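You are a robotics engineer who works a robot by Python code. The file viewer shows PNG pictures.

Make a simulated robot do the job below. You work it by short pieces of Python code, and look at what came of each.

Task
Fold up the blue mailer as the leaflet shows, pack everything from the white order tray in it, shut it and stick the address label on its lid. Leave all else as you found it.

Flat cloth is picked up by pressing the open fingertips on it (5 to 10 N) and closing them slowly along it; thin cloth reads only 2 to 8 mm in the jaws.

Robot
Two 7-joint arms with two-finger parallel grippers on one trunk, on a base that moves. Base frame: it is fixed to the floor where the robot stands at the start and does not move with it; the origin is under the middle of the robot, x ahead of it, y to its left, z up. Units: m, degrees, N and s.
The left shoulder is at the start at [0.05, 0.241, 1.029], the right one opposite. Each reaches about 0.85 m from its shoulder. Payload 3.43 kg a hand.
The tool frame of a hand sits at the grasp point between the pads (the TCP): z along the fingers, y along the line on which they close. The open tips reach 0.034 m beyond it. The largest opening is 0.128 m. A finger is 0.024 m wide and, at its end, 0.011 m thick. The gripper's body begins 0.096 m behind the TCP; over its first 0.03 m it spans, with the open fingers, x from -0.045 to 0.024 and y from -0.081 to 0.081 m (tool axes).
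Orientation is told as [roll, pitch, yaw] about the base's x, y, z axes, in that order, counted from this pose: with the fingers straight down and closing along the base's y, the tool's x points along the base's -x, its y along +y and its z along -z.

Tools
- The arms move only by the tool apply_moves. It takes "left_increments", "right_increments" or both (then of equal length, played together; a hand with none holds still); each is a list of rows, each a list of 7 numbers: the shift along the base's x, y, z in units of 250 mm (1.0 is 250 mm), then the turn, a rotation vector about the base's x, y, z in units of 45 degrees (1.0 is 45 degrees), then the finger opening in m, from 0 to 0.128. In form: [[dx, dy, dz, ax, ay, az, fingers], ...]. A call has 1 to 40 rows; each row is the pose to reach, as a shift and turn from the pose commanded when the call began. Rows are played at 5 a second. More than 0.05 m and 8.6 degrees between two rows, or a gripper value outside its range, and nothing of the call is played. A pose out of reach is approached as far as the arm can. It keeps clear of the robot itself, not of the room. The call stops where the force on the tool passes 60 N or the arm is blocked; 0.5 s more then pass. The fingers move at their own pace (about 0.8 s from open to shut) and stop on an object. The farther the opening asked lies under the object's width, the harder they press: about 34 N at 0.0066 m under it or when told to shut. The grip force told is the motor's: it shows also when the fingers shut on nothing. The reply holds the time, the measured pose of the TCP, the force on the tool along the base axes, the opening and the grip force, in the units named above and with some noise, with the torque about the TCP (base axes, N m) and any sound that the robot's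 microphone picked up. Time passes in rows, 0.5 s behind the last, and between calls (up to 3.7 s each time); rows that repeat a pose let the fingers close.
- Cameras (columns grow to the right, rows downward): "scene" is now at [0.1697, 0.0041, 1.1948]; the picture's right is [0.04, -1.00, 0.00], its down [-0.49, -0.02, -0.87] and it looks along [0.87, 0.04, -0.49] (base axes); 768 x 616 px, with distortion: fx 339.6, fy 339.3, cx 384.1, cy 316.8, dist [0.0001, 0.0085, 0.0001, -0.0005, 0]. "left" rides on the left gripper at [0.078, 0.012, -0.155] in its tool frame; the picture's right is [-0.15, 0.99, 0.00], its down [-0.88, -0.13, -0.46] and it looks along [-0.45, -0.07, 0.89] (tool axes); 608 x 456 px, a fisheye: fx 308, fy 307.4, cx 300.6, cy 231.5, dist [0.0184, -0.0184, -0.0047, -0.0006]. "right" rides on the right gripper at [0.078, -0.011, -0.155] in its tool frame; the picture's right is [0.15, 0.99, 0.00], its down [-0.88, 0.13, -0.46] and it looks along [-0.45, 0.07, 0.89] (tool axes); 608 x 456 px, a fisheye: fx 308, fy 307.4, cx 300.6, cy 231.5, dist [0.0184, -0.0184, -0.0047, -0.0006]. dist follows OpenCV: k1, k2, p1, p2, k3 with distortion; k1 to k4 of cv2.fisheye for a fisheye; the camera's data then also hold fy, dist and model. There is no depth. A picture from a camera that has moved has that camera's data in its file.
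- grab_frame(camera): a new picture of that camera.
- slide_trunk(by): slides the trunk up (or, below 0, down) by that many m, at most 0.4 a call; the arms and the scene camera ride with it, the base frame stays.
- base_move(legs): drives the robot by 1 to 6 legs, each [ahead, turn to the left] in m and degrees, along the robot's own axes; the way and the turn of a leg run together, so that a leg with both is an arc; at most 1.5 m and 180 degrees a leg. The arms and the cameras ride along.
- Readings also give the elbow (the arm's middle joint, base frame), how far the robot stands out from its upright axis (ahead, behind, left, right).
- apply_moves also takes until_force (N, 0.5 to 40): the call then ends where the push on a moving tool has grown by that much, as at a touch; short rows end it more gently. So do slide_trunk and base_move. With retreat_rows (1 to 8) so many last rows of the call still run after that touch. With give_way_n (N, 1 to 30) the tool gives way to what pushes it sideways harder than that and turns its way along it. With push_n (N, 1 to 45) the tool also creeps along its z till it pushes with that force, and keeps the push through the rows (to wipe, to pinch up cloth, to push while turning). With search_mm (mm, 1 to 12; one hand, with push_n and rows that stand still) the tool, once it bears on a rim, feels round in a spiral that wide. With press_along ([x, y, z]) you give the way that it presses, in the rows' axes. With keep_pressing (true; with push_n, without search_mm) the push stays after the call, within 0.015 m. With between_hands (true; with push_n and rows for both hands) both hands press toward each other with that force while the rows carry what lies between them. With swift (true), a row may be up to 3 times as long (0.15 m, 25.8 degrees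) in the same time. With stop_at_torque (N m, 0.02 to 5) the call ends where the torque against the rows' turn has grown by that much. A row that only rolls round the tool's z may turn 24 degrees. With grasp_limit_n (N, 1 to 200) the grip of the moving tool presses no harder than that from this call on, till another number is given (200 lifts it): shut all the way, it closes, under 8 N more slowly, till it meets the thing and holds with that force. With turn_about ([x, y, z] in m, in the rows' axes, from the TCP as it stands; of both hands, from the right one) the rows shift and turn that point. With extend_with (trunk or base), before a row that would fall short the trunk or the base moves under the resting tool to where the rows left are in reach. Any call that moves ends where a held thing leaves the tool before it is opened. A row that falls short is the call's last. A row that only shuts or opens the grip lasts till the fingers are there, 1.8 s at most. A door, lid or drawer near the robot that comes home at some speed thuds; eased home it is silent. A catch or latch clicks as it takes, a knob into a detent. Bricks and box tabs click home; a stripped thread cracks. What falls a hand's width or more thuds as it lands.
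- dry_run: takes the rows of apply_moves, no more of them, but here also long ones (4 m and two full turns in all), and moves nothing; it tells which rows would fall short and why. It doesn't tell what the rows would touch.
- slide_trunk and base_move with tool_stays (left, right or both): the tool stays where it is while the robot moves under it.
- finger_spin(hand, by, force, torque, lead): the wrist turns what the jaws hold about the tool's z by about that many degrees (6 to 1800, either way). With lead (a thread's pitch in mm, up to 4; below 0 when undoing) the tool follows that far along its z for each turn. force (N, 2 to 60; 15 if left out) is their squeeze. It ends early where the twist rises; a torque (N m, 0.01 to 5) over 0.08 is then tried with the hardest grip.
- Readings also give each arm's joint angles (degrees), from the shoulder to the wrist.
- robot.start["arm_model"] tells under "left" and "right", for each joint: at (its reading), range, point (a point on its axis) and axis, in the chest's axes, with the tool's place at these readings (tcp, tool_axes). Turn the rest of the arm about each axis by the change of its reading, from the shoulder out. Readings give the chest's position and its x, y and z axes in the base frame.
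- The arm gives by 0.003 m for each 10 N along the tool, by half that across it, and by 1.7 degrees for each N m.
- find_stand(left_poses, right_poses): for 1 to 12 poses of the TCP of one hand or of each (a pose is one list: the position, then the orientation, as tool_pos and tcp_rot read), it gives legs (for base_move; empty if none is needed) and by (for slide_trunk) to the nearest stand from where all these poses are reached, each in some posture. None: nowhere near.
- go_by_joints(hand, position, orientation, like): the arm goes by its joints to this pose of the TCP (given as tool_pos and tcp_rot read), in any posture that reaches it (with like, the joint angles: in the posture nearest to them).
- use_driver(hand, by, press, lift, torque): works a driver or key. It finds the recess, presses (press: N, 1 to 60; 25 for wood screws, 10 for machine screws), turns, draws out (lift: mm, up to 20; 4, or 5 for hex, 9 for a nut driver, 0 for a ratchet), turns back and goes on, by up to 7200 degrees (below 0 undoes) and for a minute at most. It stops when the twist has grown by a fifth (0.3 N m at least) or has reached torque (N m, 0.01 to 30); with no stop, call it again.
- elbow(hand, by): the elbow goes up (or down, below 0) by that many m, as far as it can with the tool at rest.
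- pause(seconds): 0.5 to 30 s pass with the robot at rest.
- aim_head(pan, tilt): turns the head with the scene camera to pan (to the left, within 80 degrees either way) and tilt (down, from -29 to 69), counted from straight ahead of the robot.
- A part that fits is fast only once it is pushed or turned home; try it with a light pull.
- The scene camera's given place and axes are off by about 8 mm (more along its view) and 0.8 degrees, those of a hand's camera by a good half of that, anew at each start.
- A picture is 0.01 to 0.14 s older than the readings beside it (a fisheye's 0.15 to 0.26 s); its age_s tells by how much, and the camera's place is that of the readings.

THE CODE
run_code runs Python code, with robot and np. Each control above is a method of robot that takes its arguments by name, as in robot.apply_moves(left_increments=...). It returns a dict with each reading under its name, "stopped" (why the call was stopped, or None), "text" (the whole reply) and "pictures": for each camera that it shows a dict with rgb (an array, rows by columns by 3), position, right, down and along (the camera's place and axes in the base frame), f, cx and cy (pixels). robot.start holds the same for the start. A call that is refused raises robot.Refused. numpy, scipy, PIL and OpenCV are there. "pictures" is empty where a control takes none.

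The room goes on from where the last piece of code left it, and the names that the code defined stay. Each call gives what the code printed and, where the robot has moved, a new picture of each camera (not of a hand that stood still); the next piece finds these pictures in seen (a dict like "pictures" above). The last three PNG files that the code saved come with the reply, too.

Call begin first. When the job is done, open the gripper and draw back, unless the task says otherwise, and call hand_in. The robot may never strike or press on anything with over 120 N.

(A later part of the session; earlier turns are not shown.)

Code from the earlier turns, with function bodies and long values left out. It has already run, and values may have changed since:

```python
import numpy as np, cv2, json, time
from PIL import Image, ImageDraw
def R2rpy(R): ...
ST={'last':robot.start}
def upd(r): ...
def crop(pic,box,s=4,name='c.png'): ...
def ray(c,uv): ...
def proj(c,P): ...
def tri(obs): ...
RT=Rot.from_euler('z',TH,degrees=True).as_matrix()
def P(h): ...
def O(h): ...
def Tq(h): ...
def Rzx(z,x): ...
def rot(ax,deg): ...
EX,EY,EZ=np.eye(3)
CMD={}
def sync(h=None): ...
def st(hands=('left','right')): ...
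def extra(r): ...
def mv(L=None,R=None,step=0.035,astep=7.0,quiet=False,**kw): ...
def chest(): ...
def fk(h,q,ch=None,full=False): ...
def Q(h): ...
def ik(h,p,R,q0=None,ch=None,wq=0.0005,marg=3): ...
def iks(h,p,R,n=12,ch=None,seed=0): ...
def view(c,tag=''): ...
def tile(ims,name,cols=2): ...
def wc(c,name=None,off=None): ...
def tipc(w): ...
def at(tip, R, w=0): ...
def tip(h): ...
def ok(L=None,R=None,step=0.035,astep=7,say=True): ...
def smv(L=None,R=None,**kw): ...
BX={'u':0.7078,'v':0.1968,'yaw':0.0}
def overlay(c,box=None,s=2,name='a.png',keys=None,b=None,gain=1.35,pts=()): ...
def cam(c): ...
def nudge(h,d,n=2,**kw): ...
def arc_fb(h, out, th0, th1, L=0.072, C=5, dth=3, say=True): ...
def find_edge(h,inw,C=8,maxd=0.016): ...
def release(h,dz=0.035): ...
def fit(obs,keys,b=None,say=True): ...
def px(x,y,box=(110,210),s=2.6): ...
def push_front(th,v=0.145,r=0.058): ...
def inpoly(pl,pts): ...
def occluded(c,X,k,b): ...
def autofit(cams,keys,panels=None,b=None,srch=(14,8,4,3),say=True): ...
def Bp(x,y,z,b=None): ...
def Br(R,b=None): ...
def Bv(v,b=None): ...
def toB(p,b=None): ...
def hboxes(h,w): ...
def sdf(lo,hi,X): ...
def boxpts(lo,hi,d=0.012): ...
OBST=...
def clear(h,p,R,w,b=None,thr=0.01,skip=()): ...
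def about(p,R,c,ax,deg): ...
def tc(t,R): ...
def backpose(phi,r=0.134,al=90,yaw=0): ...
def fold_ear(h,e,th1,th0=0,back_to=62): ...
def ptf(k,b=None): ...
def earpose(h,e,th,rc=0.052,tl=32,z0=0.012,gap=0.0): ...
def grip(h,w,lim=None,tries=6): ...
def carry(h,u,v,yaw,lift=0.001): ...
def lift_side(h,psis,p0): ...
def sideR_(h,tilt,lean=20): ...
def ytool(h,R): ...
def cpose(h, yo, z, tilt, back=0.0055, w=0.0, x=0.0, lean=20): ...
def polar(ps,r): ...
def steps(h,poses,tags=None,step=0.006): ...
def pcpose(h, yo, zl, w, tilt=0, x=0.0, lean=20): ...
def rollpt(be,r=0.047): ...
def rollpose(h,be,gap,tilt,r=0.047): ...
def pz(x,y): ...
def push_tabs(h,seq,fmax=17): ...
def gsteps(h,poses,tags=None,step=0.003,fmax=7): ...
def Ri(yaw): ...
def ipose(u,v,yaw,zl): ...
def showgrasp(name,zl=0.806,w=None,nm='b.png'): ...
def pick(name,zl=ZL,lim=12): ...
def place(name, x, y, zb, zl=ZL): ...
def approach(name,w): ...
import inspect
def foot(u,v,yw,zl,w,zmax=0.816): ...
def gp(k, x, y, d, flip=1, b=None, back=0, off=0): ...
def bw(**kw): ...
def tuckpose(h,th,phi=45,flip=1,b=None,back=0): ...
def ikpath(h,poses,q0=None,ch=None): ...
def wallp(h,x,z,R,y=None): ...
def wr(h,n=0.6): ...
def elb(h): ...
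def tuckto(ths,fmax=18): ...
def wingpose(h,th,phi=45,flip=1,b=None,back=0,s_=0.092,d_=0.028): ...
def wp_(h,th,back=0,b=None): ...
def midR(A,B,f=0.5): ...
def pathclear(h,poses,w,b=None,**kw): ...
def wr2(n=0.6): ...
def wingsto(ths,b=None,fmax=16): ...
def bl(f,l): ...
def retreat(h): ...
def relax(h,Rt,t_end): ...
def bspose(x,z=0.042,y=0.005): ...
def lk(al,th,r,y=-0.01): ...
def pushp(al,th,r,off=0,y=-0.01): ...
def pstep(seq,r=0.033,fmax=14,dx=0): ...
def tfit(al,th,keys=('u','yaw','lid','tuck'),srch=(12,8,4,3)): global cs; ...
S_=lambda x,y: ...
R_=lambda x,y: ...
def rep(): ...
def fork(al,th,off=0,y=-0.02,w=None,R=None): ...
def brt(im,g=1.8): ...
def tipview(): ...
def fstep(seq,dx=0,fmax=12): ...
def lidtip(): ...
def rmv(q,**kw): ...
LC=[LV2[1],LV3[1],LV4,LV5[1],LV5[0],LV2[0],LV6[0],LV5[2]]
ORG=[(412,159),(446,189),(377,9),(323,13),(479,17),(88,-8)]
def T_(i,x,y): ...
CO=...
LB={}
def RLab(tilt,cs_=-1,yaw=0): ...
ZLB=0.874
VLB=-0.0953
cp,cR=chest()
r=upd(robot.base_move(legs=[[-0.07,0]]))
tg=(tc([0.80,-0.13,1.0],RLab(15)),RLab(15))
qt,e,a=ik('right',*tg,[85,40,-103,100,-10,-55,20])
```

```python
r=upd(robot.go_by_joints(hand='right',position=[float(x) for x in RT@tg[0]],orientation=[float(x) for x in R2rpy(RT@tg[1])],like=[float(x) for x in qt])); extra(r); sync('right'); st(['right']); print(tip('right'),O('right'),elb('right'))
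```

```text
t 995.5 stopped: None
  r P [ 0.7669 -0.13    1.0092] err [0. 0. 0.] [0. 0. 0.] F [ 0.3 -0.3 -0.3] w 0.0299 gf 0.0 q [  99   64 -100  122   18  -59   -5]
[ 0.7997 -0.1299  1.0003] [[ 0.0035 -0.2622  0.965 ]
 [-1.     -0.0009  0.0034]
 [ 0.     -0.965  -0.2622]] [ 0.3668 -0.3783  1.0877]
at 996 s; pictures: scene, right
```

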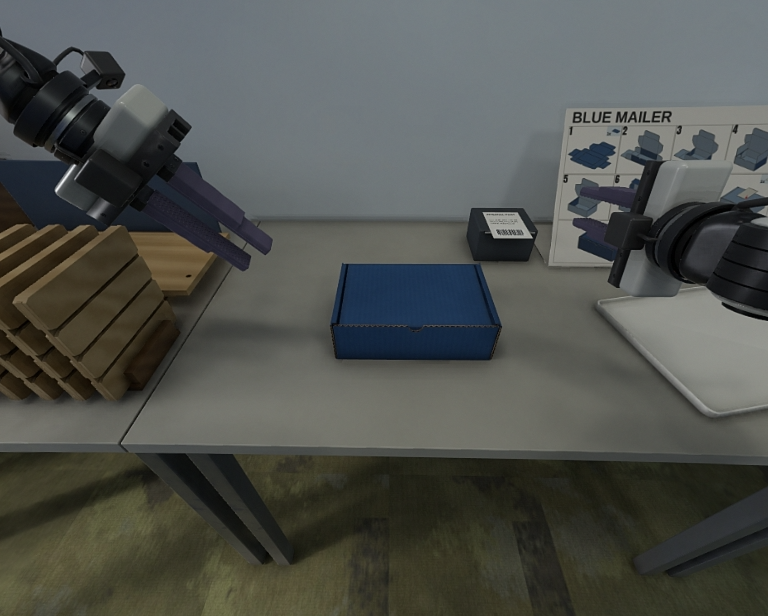

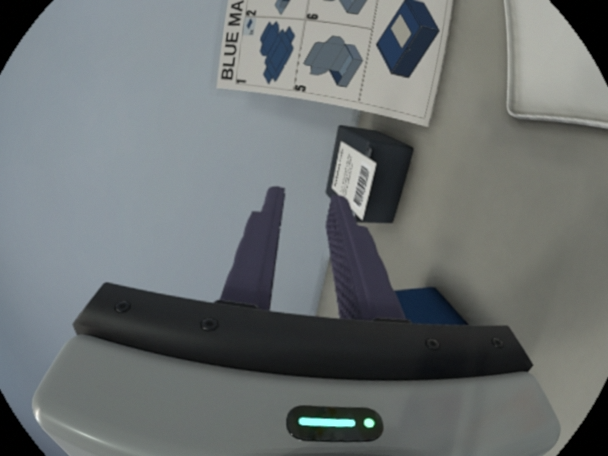

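```python
Rv=RLab(15,-1,-22)
Rw_=[(tc([0.82,-0.28,0.97],Rv),Rv),(tc([0.895,-0.33,0.905],Rv),Rv),(None,)]
pc=pathclear('right',Rw_,0.03,thr=0.008); print(pc)
if not pc:
    smv(R=Rw_,step=0.025,quiet=True); c=wc(view('right'))
    Image.fromarray(c['rgb']).rotate(-90,expand=True).crop((150,180,456,560)).resize((1224,1520),Image.LANCZOS).save('a.png')
```

```text
[]
at 999 s; pictures: scene, right, a.png
```

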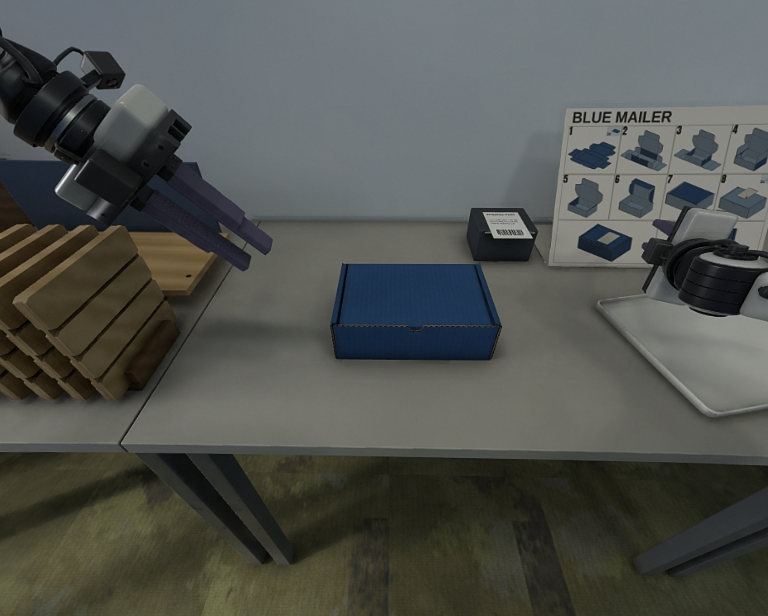

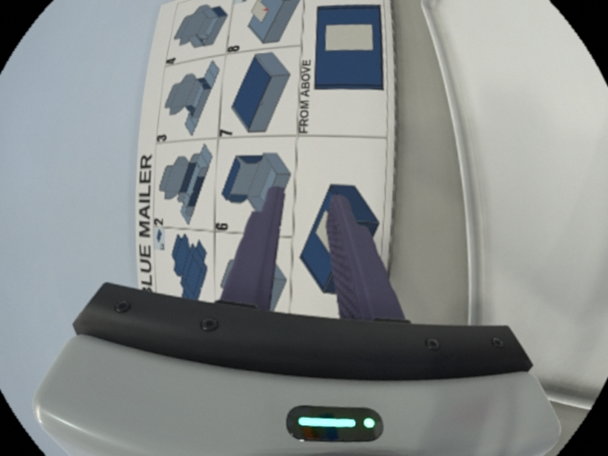

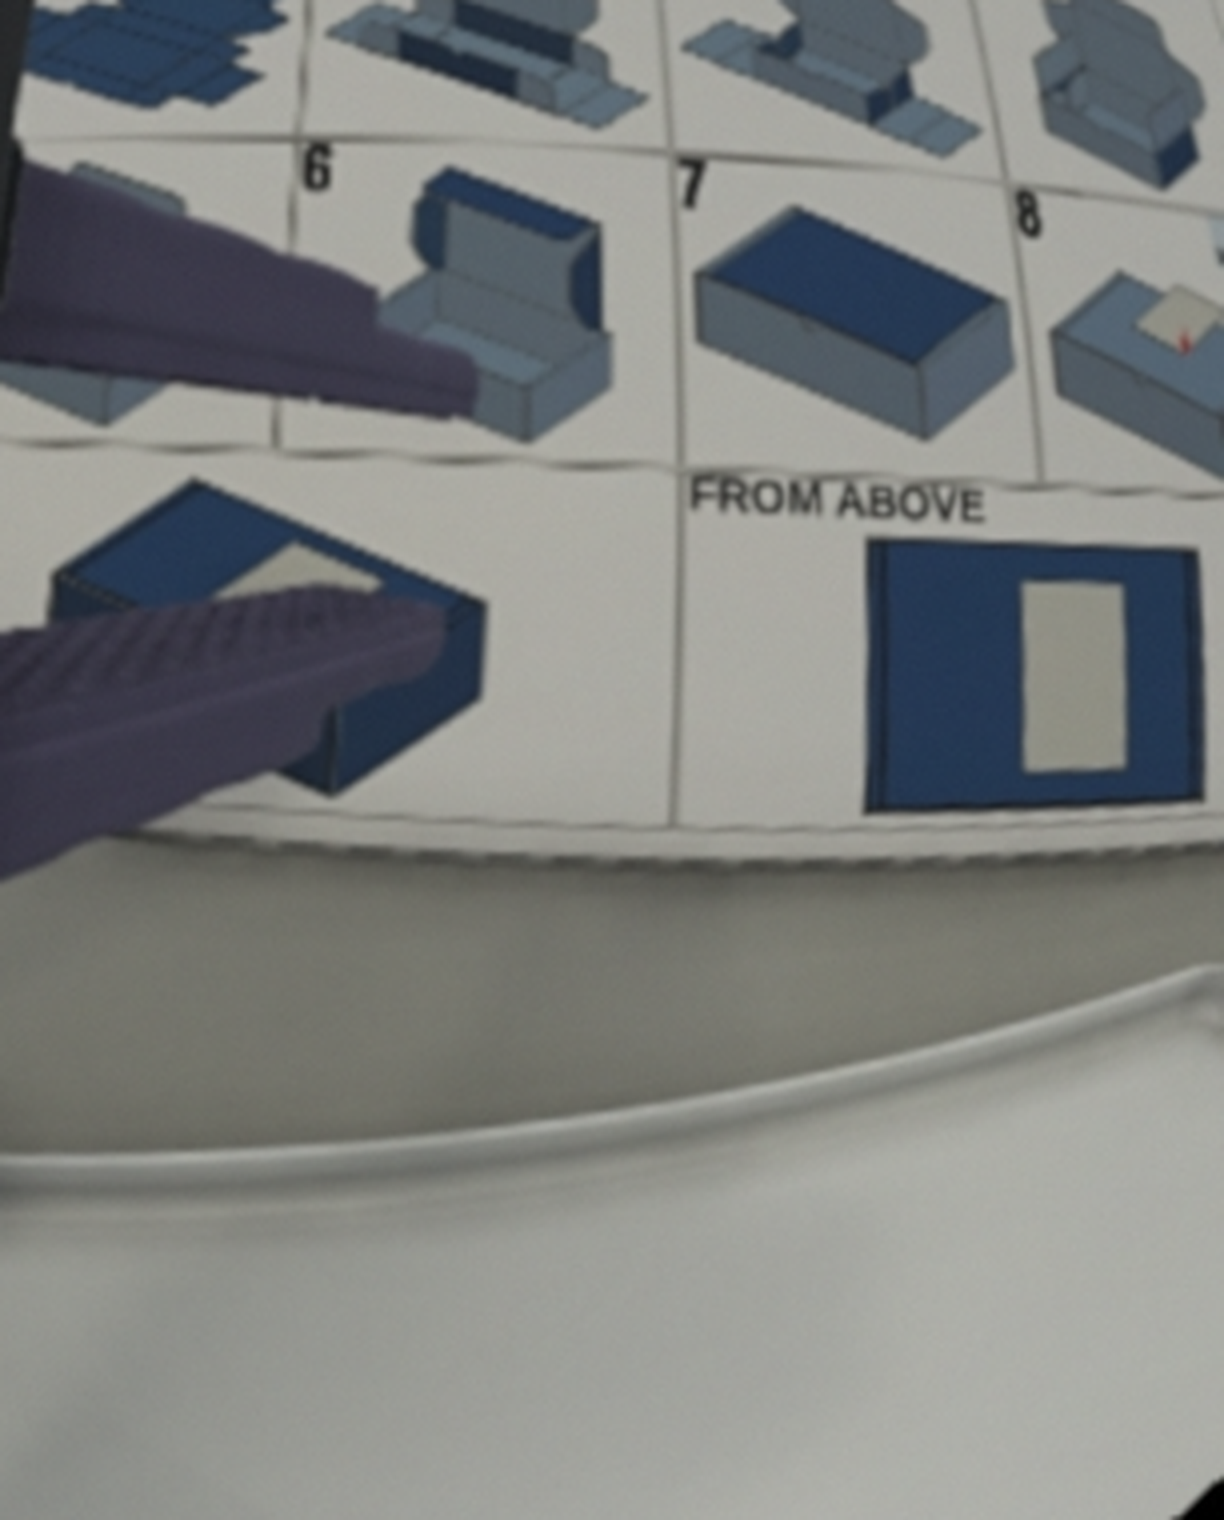

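```python
def un(q):
    xr,yr=q[0]/4+150-0.5,q[1]/4+180-0.5; d=ray(c,np.array([yr,455-xr])); d=np.array([d@c['right'],d@c['down'],d@c['along']]); return d[:2]/d[2]
src=np.float32([un(q) for q in[(867,538),(1197,549),(1203,800),(865,813)]]); dst=np.float32([(0.0804,0.1216),(0.0804,-0.1216),(-0.0804,-0.1216),(-0.0804,0.1216)])
Hm=cv2.getPerspectiveTransform(src,dst)
lab=cv2.perspectiveTransform(np.float32([[un(q) for q in[(1021,580),(1125,583),(1127,769),(1023,773)]]]),Hm)[0]; print(np.round(lab,4),lab.mean(0))
R7=RLab(7)
Rw_=[(tc([0.85,-0.27,0.95],Rv),Rv),(tc([0.86,-0.12,0.93],RLab(10)),RLab(10)),(tc([0.885,VLB,ZLB+0.012],R7),R7),(tc([0.915,VLB,ZLB+0.004],R7),R7),(None,)]
pc=pathclear('right',Rw_,0.03,thr=0.006); print(pc,clear('right',tc([0.951,VLB,ZLB],R7),R7,0.02,thr=0.015))
if not pc: smv(R=Rw_,step=0.02); print(elb('right'))
```

```text
[[ 0.0577  0.018 ]
 [ 0.0573 -0.0602]
 [-0.0584 -0.0592]
 [-0.0587  0.0177]] [-0.0005 -0.0209]
[] ['tipa-disp 7', 'tipa-label 6', 'fina-label 16', 'tipb-disp 11', 'tipb-label 8', 'finb-label 17', 'body-table 9']
t 1002.6 stopped: None
  r P [ 0.8813 -0.096   0.8816] err [ 0.1 -0.7 -0.5] [-0.1 -0.4 -0.2] F [-0.3  0.1 -0.4] w 0.0299 gf 0.0 q [  78   42 -100   89  -16  -50   19]
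[ 0.4492 -0.2999  1.0072]
at 1003 s; pictures: scene, right
```

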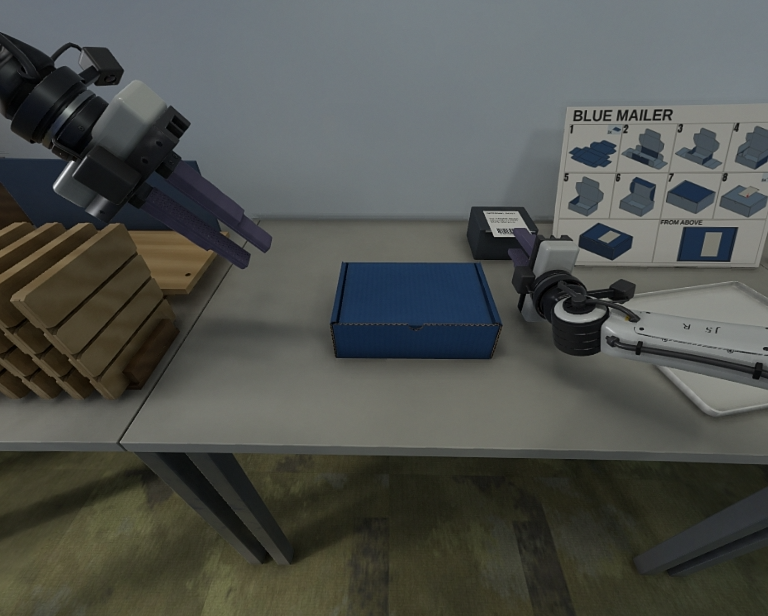

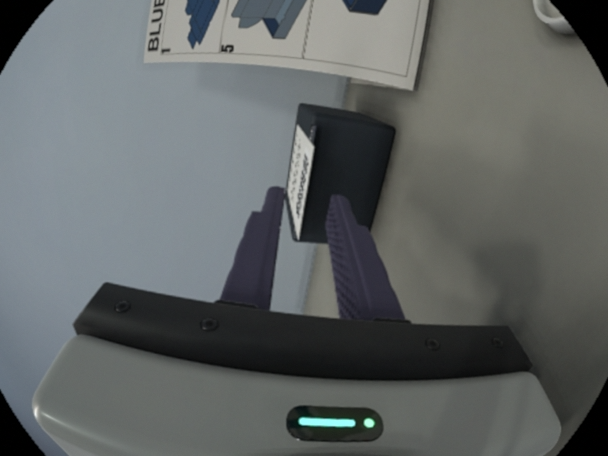

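```python
c=wc(view('right')); LS=c
im=overlay(c,(260,90,380,260),6,None,keys=[],pts=[LB[k] for k in LB]+[np.array([0.933,VLB,ZLB])],gain=1.5); im.rotate(-90,expand=True).save('a.png')
```

```text
at 1003 s; pictures: scene, a.png
```

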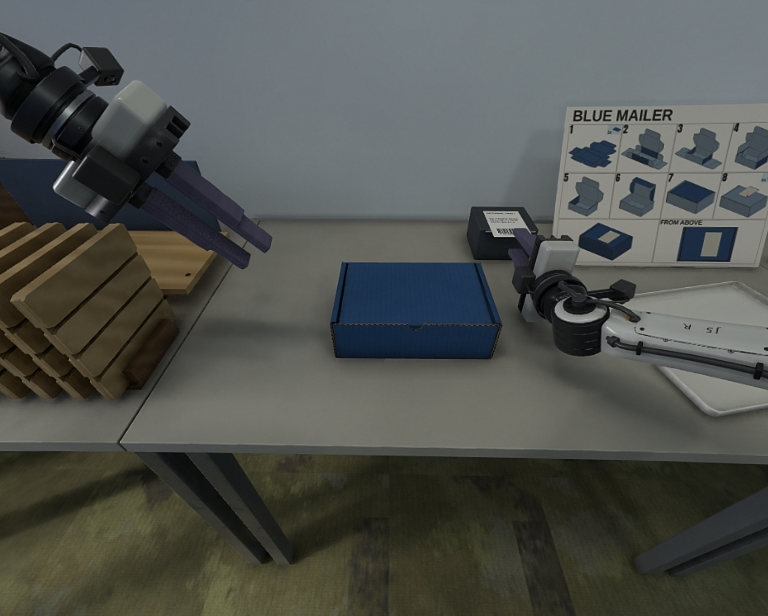

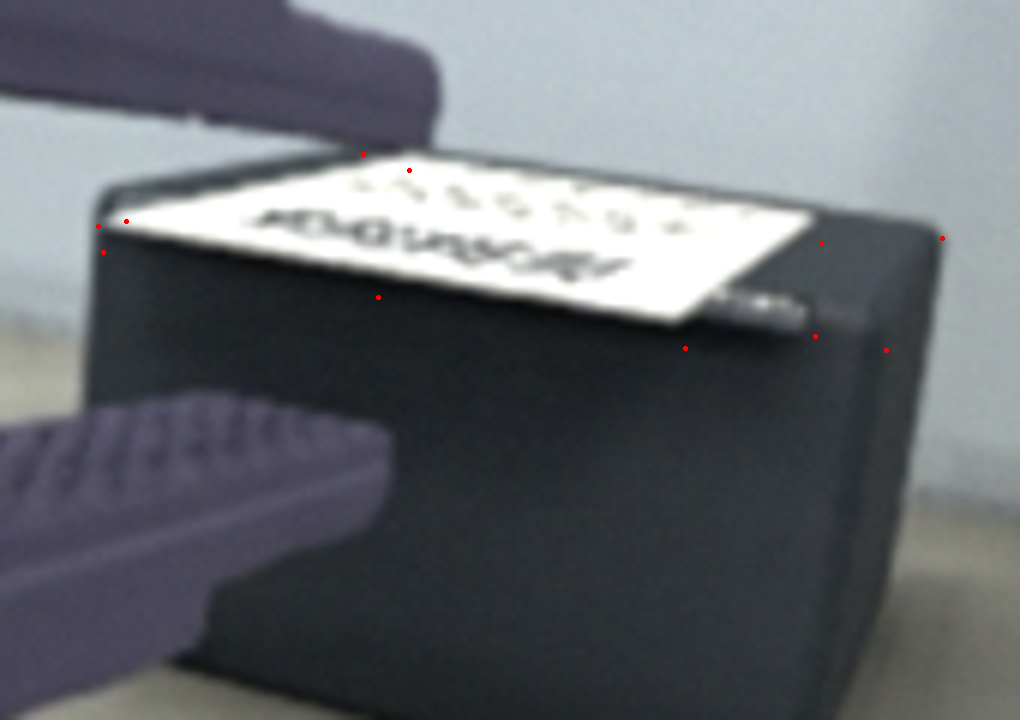

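```python
tp=tipc(0.0299)@O('right').T+P('right')
im=overlay(c,(260,90,380,260),6,None,keys=[],pts=list(tp)+[LB[k]+[0,0,0.003] for k in ('FL','FR','BL','BR','barR')],gain=1.5); im.rotate(-90,expand=True).save('a.png')
def un2(x,y): return np.array([y/6+260-0.5,(1020-x)/6+90-0.5])
for k,q in(('FL',(104,224)),('FR',(680,321)),('BL',(405,150)),('BR',(815,214))):
    d=ray(c,un2(*q)); t=((LB[k]-c['position'])[:2]@d[:2])/(d[:2]@d[:2]); print(k,np.round(c['position']+d*t,4),np.round(LB[k],4))
```

```text
FL [ 0.9329 -0.0568  0.8775] [ 0.9331 -0.057   0.8738]
FR [ 0.9327 -0.1325  0.8774] [ 0.9329 -0.1335  0.8743]
BL [ 1.0466 -0.056   0.8792] [ 1.0471 -0.0572  0.8756]
BR [ 1.0487 -0.1324  0.8782] [ 1.0489 -0.1342  0.8732]
at 1003 s; pictures: a.png
```

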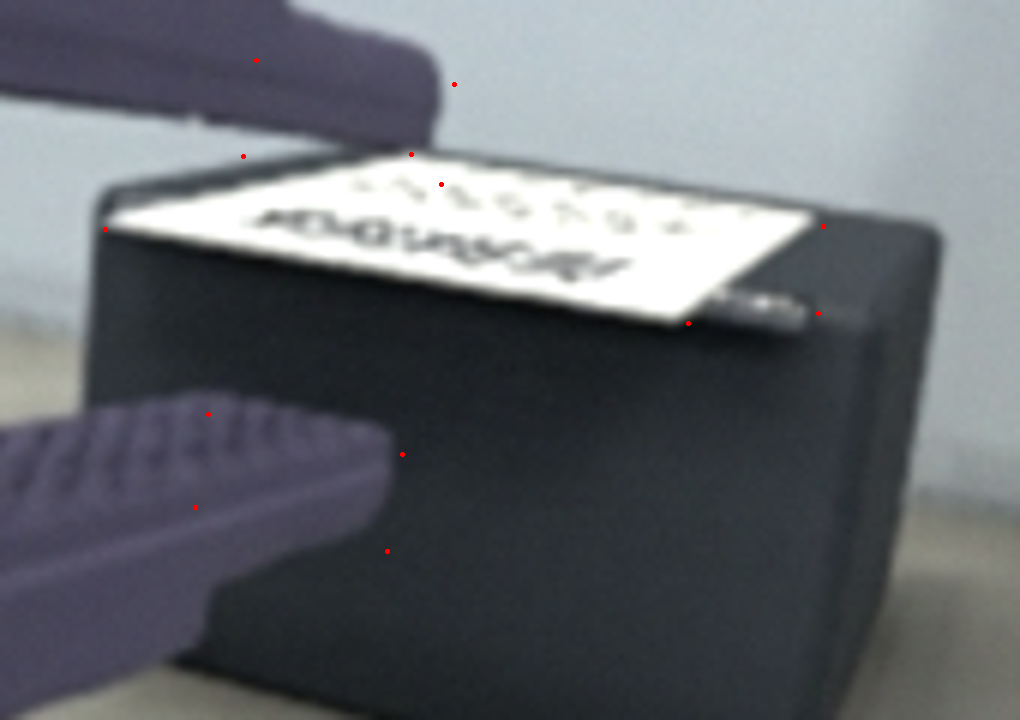

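```python
R6=RLab(6.2)
smv(R=[(tc([0.925,VLB,0.8755],R6),R6,0.02),(None,),(None,)],step=0.005,quiet=True); grip('right',0.02,200)
r=mv(R=[(tc([0.9515,VLB,0.8743],R6),R6)],step=0.003,until_force=2,quiet=True); extra(r)
mv(R=[(None,),(None,)],quiet=True); st(['right']); print(tip('right'))
c=wc(view('right'))
def labview(c,name='a.png',box=(240,60,390,290),s=5): Image.fromarray(brt(crop(c,box,s,'c.png'),1.3)).rotate(-90,expand=True).save(name)
labview(c)
```

```text
right width 0.0199 grip 0.0
t 1007.3 stopped: None
  r P [ 0.9182 -0.094   0.8772] err [ 0.5  1.3 -0.8] [ 0.   0.1 -0.2] F [ 0.9 -0.1  0.5] w 0.0199 gf 0.0 q [ 77  37 -99  77 -18 -44  21]
[ 0.952  -0.0942  0.8735]
at 1008 s; pictures: scene, right, c.png, a.png
```

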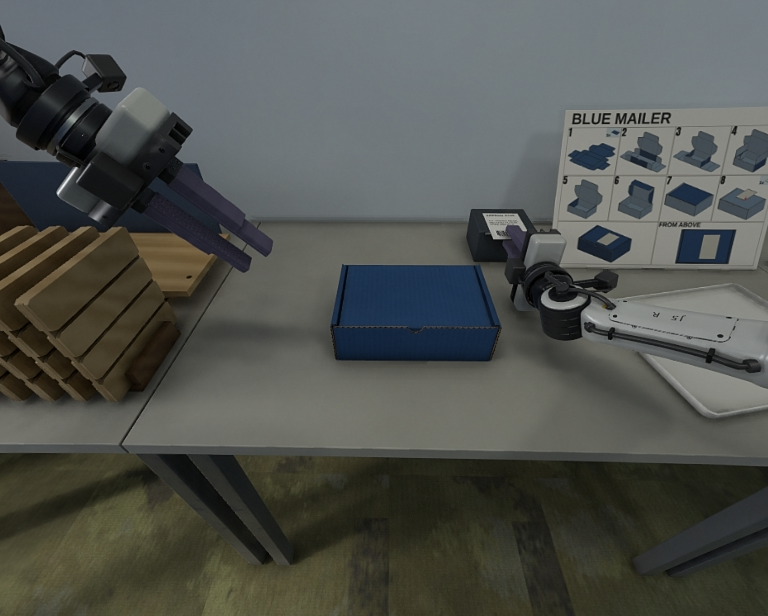

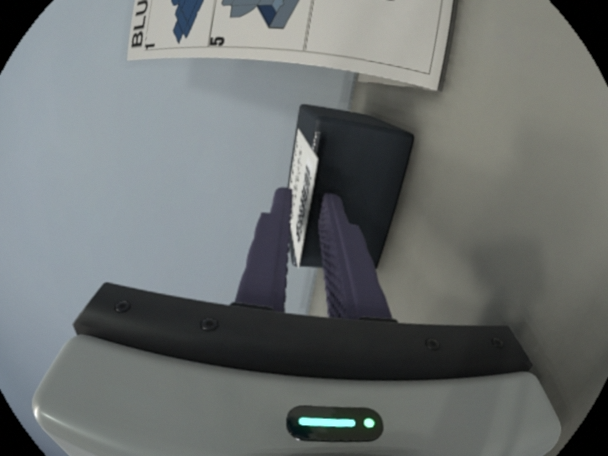

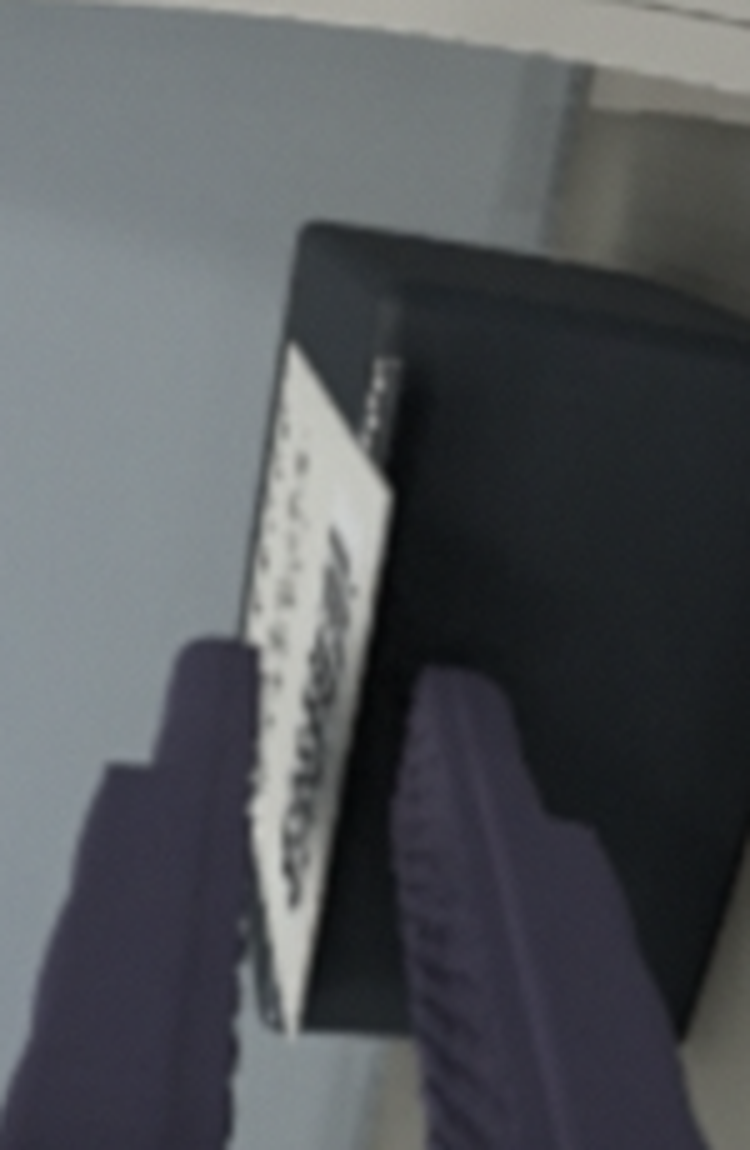

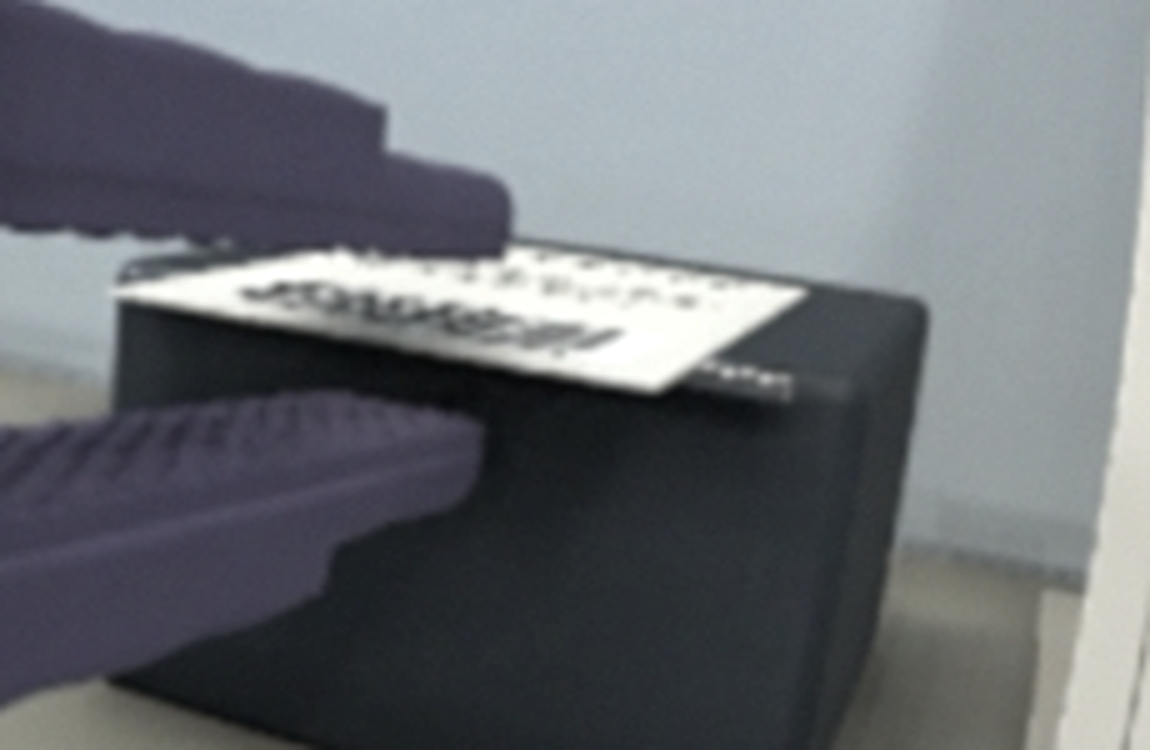

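```python
f0=wr2()['right']
grip('right',0.008,200); grip('right',0.0,200); print(f0,wr2()['right'],Tq('right')); st(['right'])
c=wc(view('right')); labview(c)
```

```text
right width 0.008 grip 0.1
right width 0.0003 grip 31.8
[ 0.2297 -0.0227  0.09  ] [ 0.1373 -0.1651  4.2   ] [ 0.0459 -0.5525  0.01  ]
t 1010.8 stopped: None
  r P [ 0.9182 -0.0949  0.8818] err [0.5 0.4 3.8] [-0.1 -1.6 -0.3] F [-0.   0.6  4. ] w 0.0003 gf 32.1 q [ 76  37 -99  77 -20 -45  23]
at 1011 s; pictures: scene, right, c.png, a.png
```

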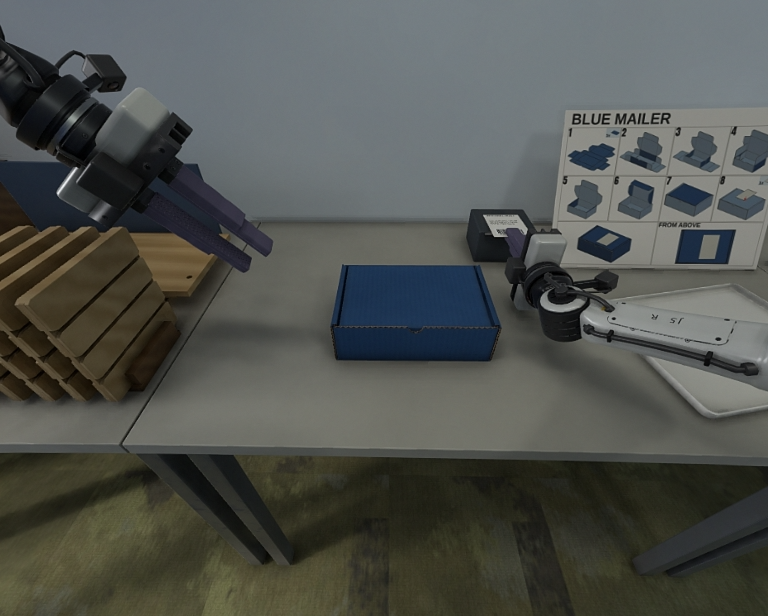

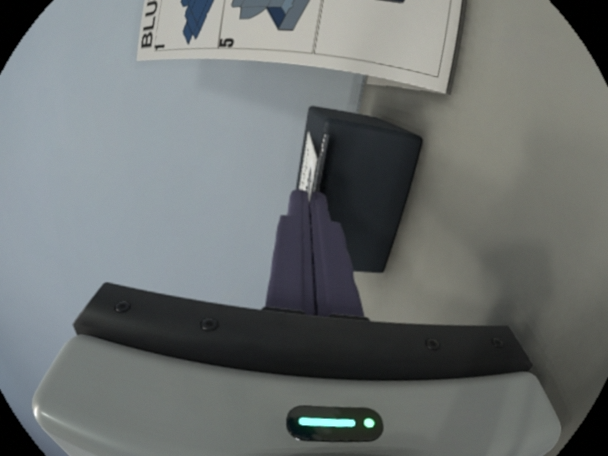

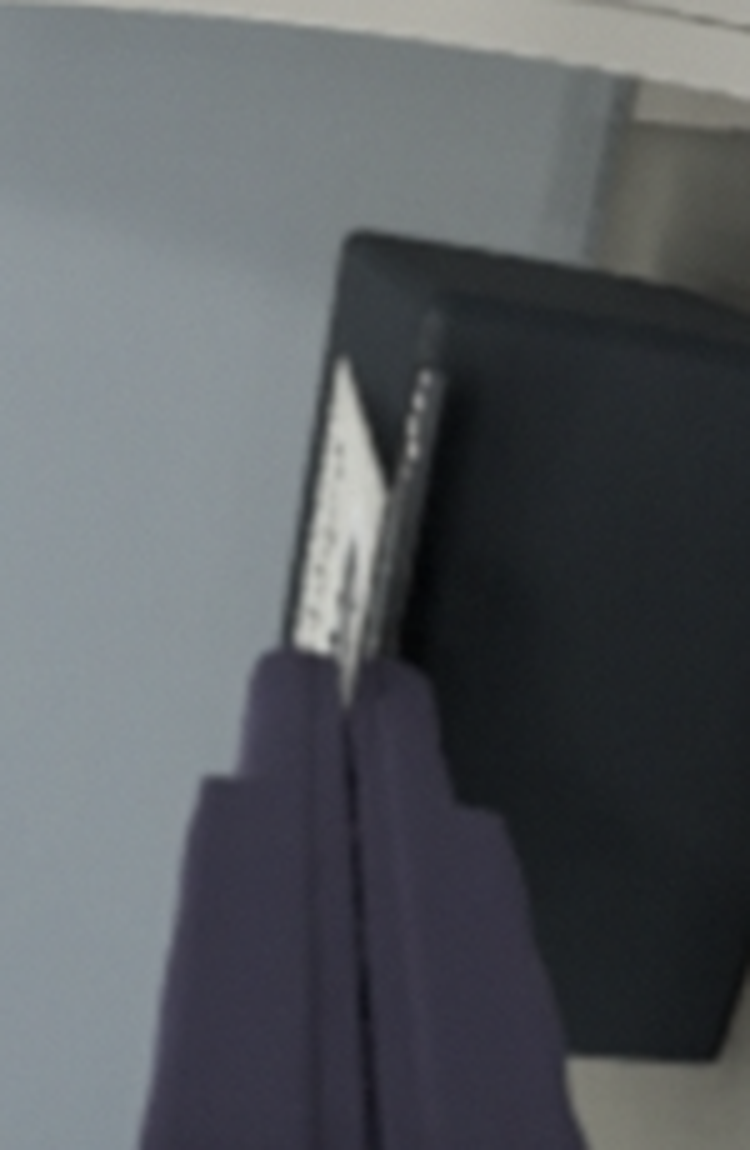

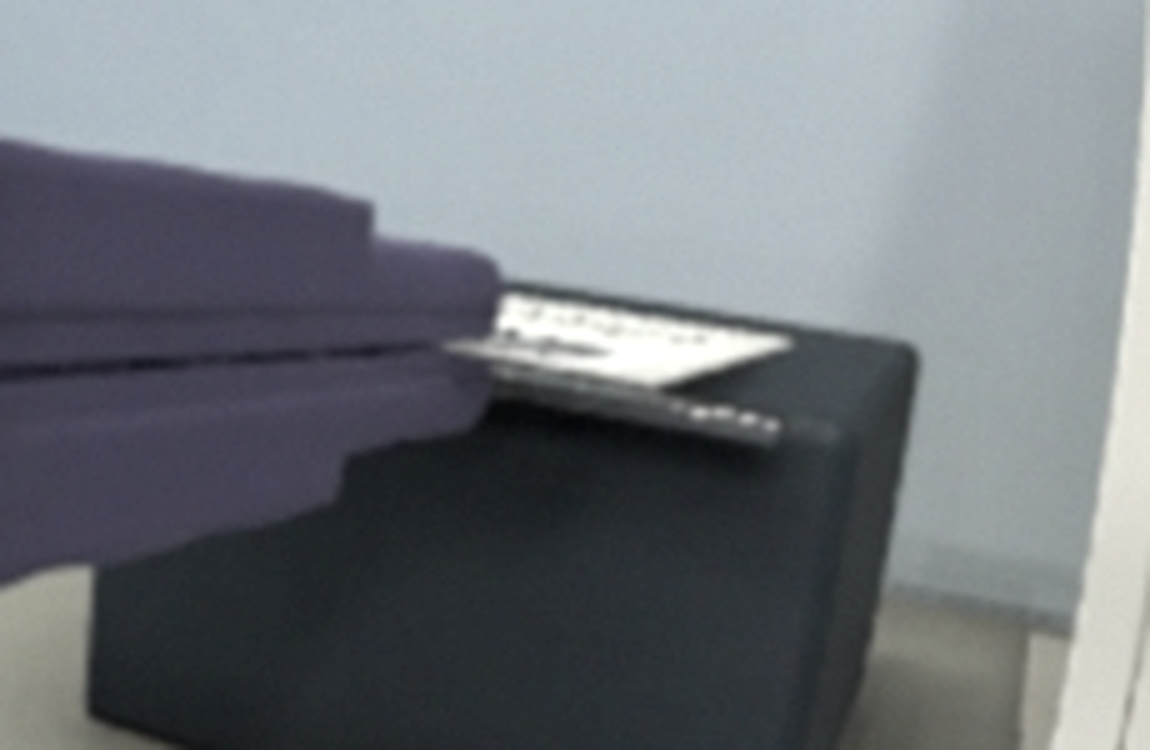

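```python
p=CMD['right'][0].copy()
for d in([0,0,0.005],[0,0,0.010],[-0.002,0,0.015],[-0.005,0,0.024]):
    rr=mv(R=[(p+d,)],step=0.002,quiet=True); extra(rr); f=wr2()['right']; print(d,np.round(f,1),np.round(Tq('right'),2),ST['last']['right_width'])
    if np.linalg.norm(f)>8: break
c=wc(view('right')); labview(c)
```

```text
[0, 0, 0.005] [0.5 0.3 2.7] [ 0.02 -0.37  0.01] 0.0003
[0, 0, 0.01] [0.  0.1 0.7] [ 0.03 -0.08 -0.01] 0.0003
[-0.002, 0, 0.015] [-0.2  0.1 -0.3] [-0.03  0.   -0.01] 0.0003
[-0.005, 0, 0.024] [ 0.   0.  -0.1] [-0.   -0.04 -0.02] 0.0003
at 1018 s; pictures: scene, right, c.png, a.png
```

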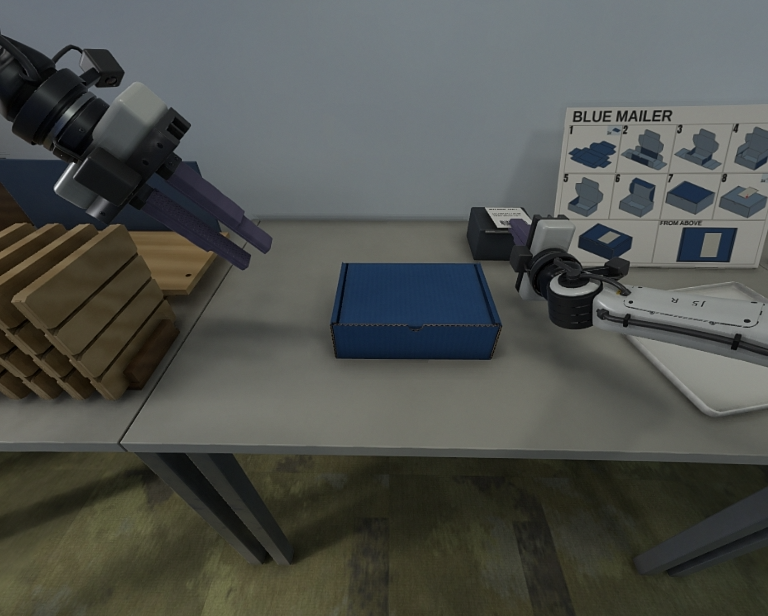

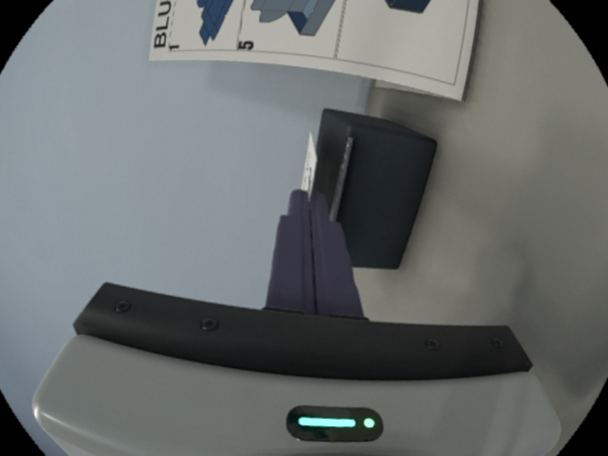

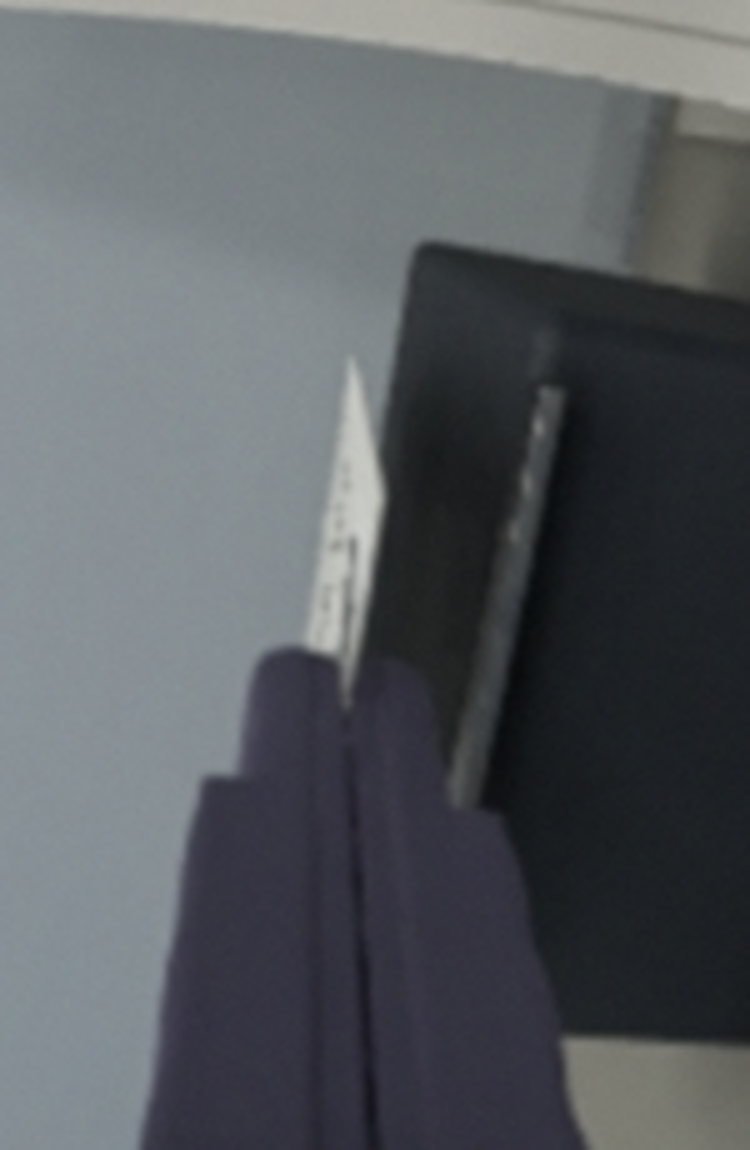

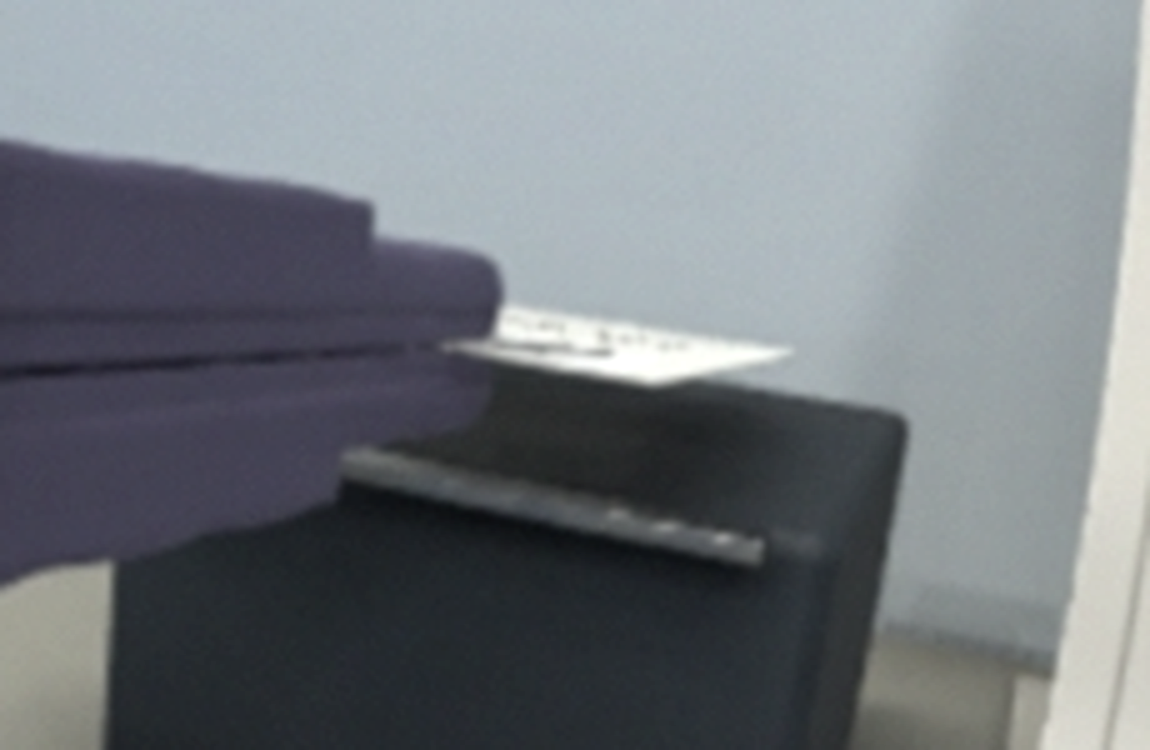

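```python
OBST.pop('label')
cs=[wc(view('scene')),cam('left')]
autofit(cs,['u','v','yaw'],panels=['front','sideL','sideR','lid'],srch=(6,4,3))
R9=RLab(9.5,-1,BX['yaw'])
RLp=sideR_('left',35,15)
Rw_=[(tc([0.94,VLB,0.935],R6),R6),(tc([0.82,-0.06,0.945],R9),R9),(tc(Bp(-0.039,-0.021,0.135),R9),R9),(None,)]
print(ok(R=Rw_+[(tc(Bp(-0.039,-0.021,0.091),R9),R9),(tc(Bp(-0.085,-0.021,0.097),R9),R9)]))
print(pathclear('right',Rw_,0.0,thr=0.008),clear('right',tc(Bp(-0.039,-0.021,0.0915),R9),R9,0.0,thr=0.008))
smv(R=Rw_,step=0.02); print(elb('right'))
grip('left',0.0,200)
Lw=[(at(Bp(0.045,0.075,0.15),RLp),RLp),(None,)]
print(pathclear('left',Lw,0.0,thr=0.008)); smv(L=Lw,step=0.02); print(elb('left'))
```

```text
{'u': 0.7583, 'v': 0.1098, 'yaw': 0.4} med 0.04 {'front': 55, 'sideL': 41, 'sideR': 19, 'lid': 3}
(True, 'every row is in reach')
[] ['fina-front 4']
t 1023.5 stopped: None
  r P [0.6845 0.0883 0.9398] err [-1.4 -0.  -0.8] [-0.1 -0.3 -0.4] F [ 0.2 -0.2 -0.2] w 0.0003 gf 31.7 q [  82   22 -101  123   -3 -102    9]
[ 0.5029 -0.205   1.0209]
left width 0.0 grip 25.7
[]
t 1027.0 stopped: None
  l P [0.7938 0.204  0.9852] err [-0.1  0.1 -0.6] [-0.2  0.1 -0.1] F [-0.9  0.4 -0.4] w 0.0 gf 25.7 q [ 107   24 -102   61  -53   62   35]
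[0.4761 0.4882 1.1471]
at 1027 s; pictures: scene, right, left
```

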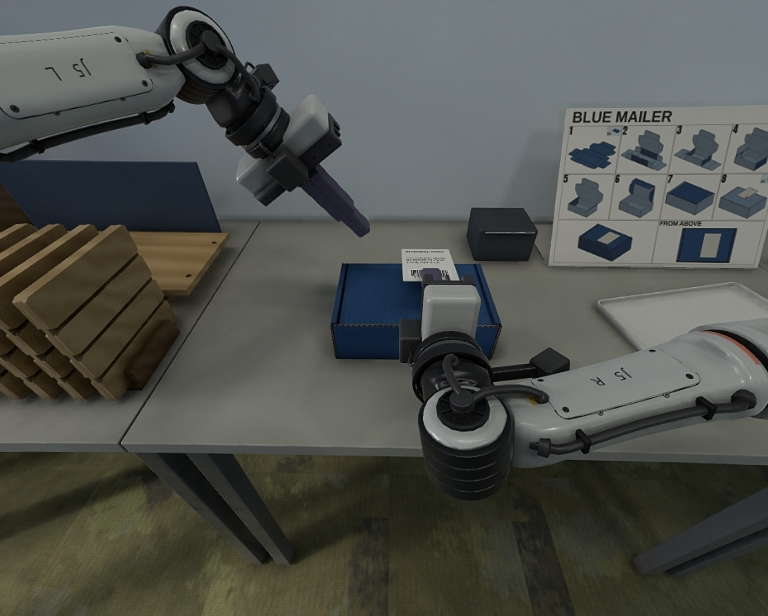

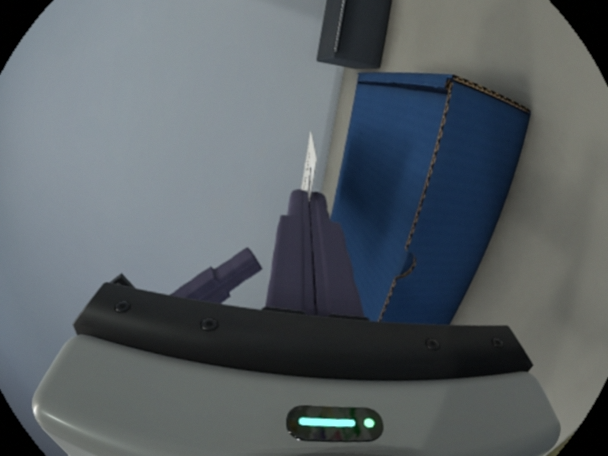

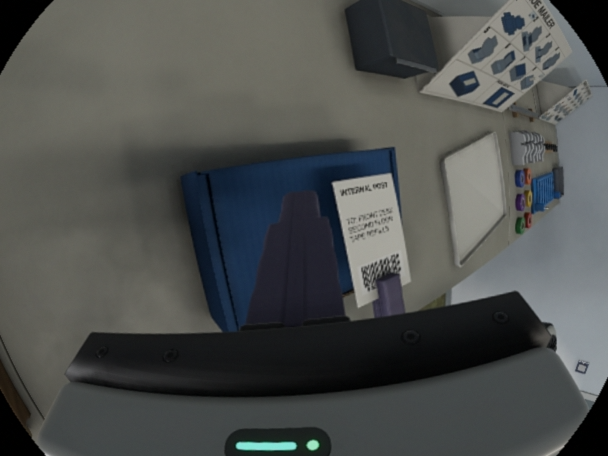

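```python
LT=np.array([(s*0.0383,0,z) for s,z in((-1,0.015),(1,0.015),(1,0.130),(-1,0.130))])
def labpts(): return LT@O('right').T+P('right')
def drawq(im,c,X,box,s,col=(255,0,0,255)):
    d=ImageDraw.Draw(im,'RGBA'); Xs=np.concatenate([np.linspace(X[i],X[(i+1)%4],8) for i in range(4)]); uv=(proj(c,Xs)+0.5-box[:2])*s
    d.line([tuple(q) for q in uv],fill=col,width=1); return im
def LTG(): return np.array([Bp(x,y,0.0735+x*0.035) for x,y in((-0.058,0.0173),(-0.058,-0.0593),(0.057,-0.0593),(0.057,0.0173))])
def lview(held=True,bl_=(170,130,430,350)):
    global cs
    cs=[wc(view('scene')),cam('left'),cam('right')]; ims=[]
    for c,box,s in((cs[0],(320,230,520,370),4),(cs[1],bl_,3)):
        im=overlay(c,box,s,None,keys=['lid','front','sideL','sideR'],gain=1.2)
        if held: drawq(im,c,labpts(),np.array(box),s)
        drawq(im,c,LTG(),np.array(box),s,(0,255,0,255)); ims.append(im)
    tile(ims,'a.png')
lview(); print(np.round([toB(q) for q in labpts()],4))
```

```text
[[-0.0586  0.0188  0.1386]
 [-0.0591 -0.0578  0.1388]
 [ 0.0544 -0.0586  0.1204]
 [ 0.0549  0.018   0.1202]]
at 1028 s; pictures: scene, a.png
```

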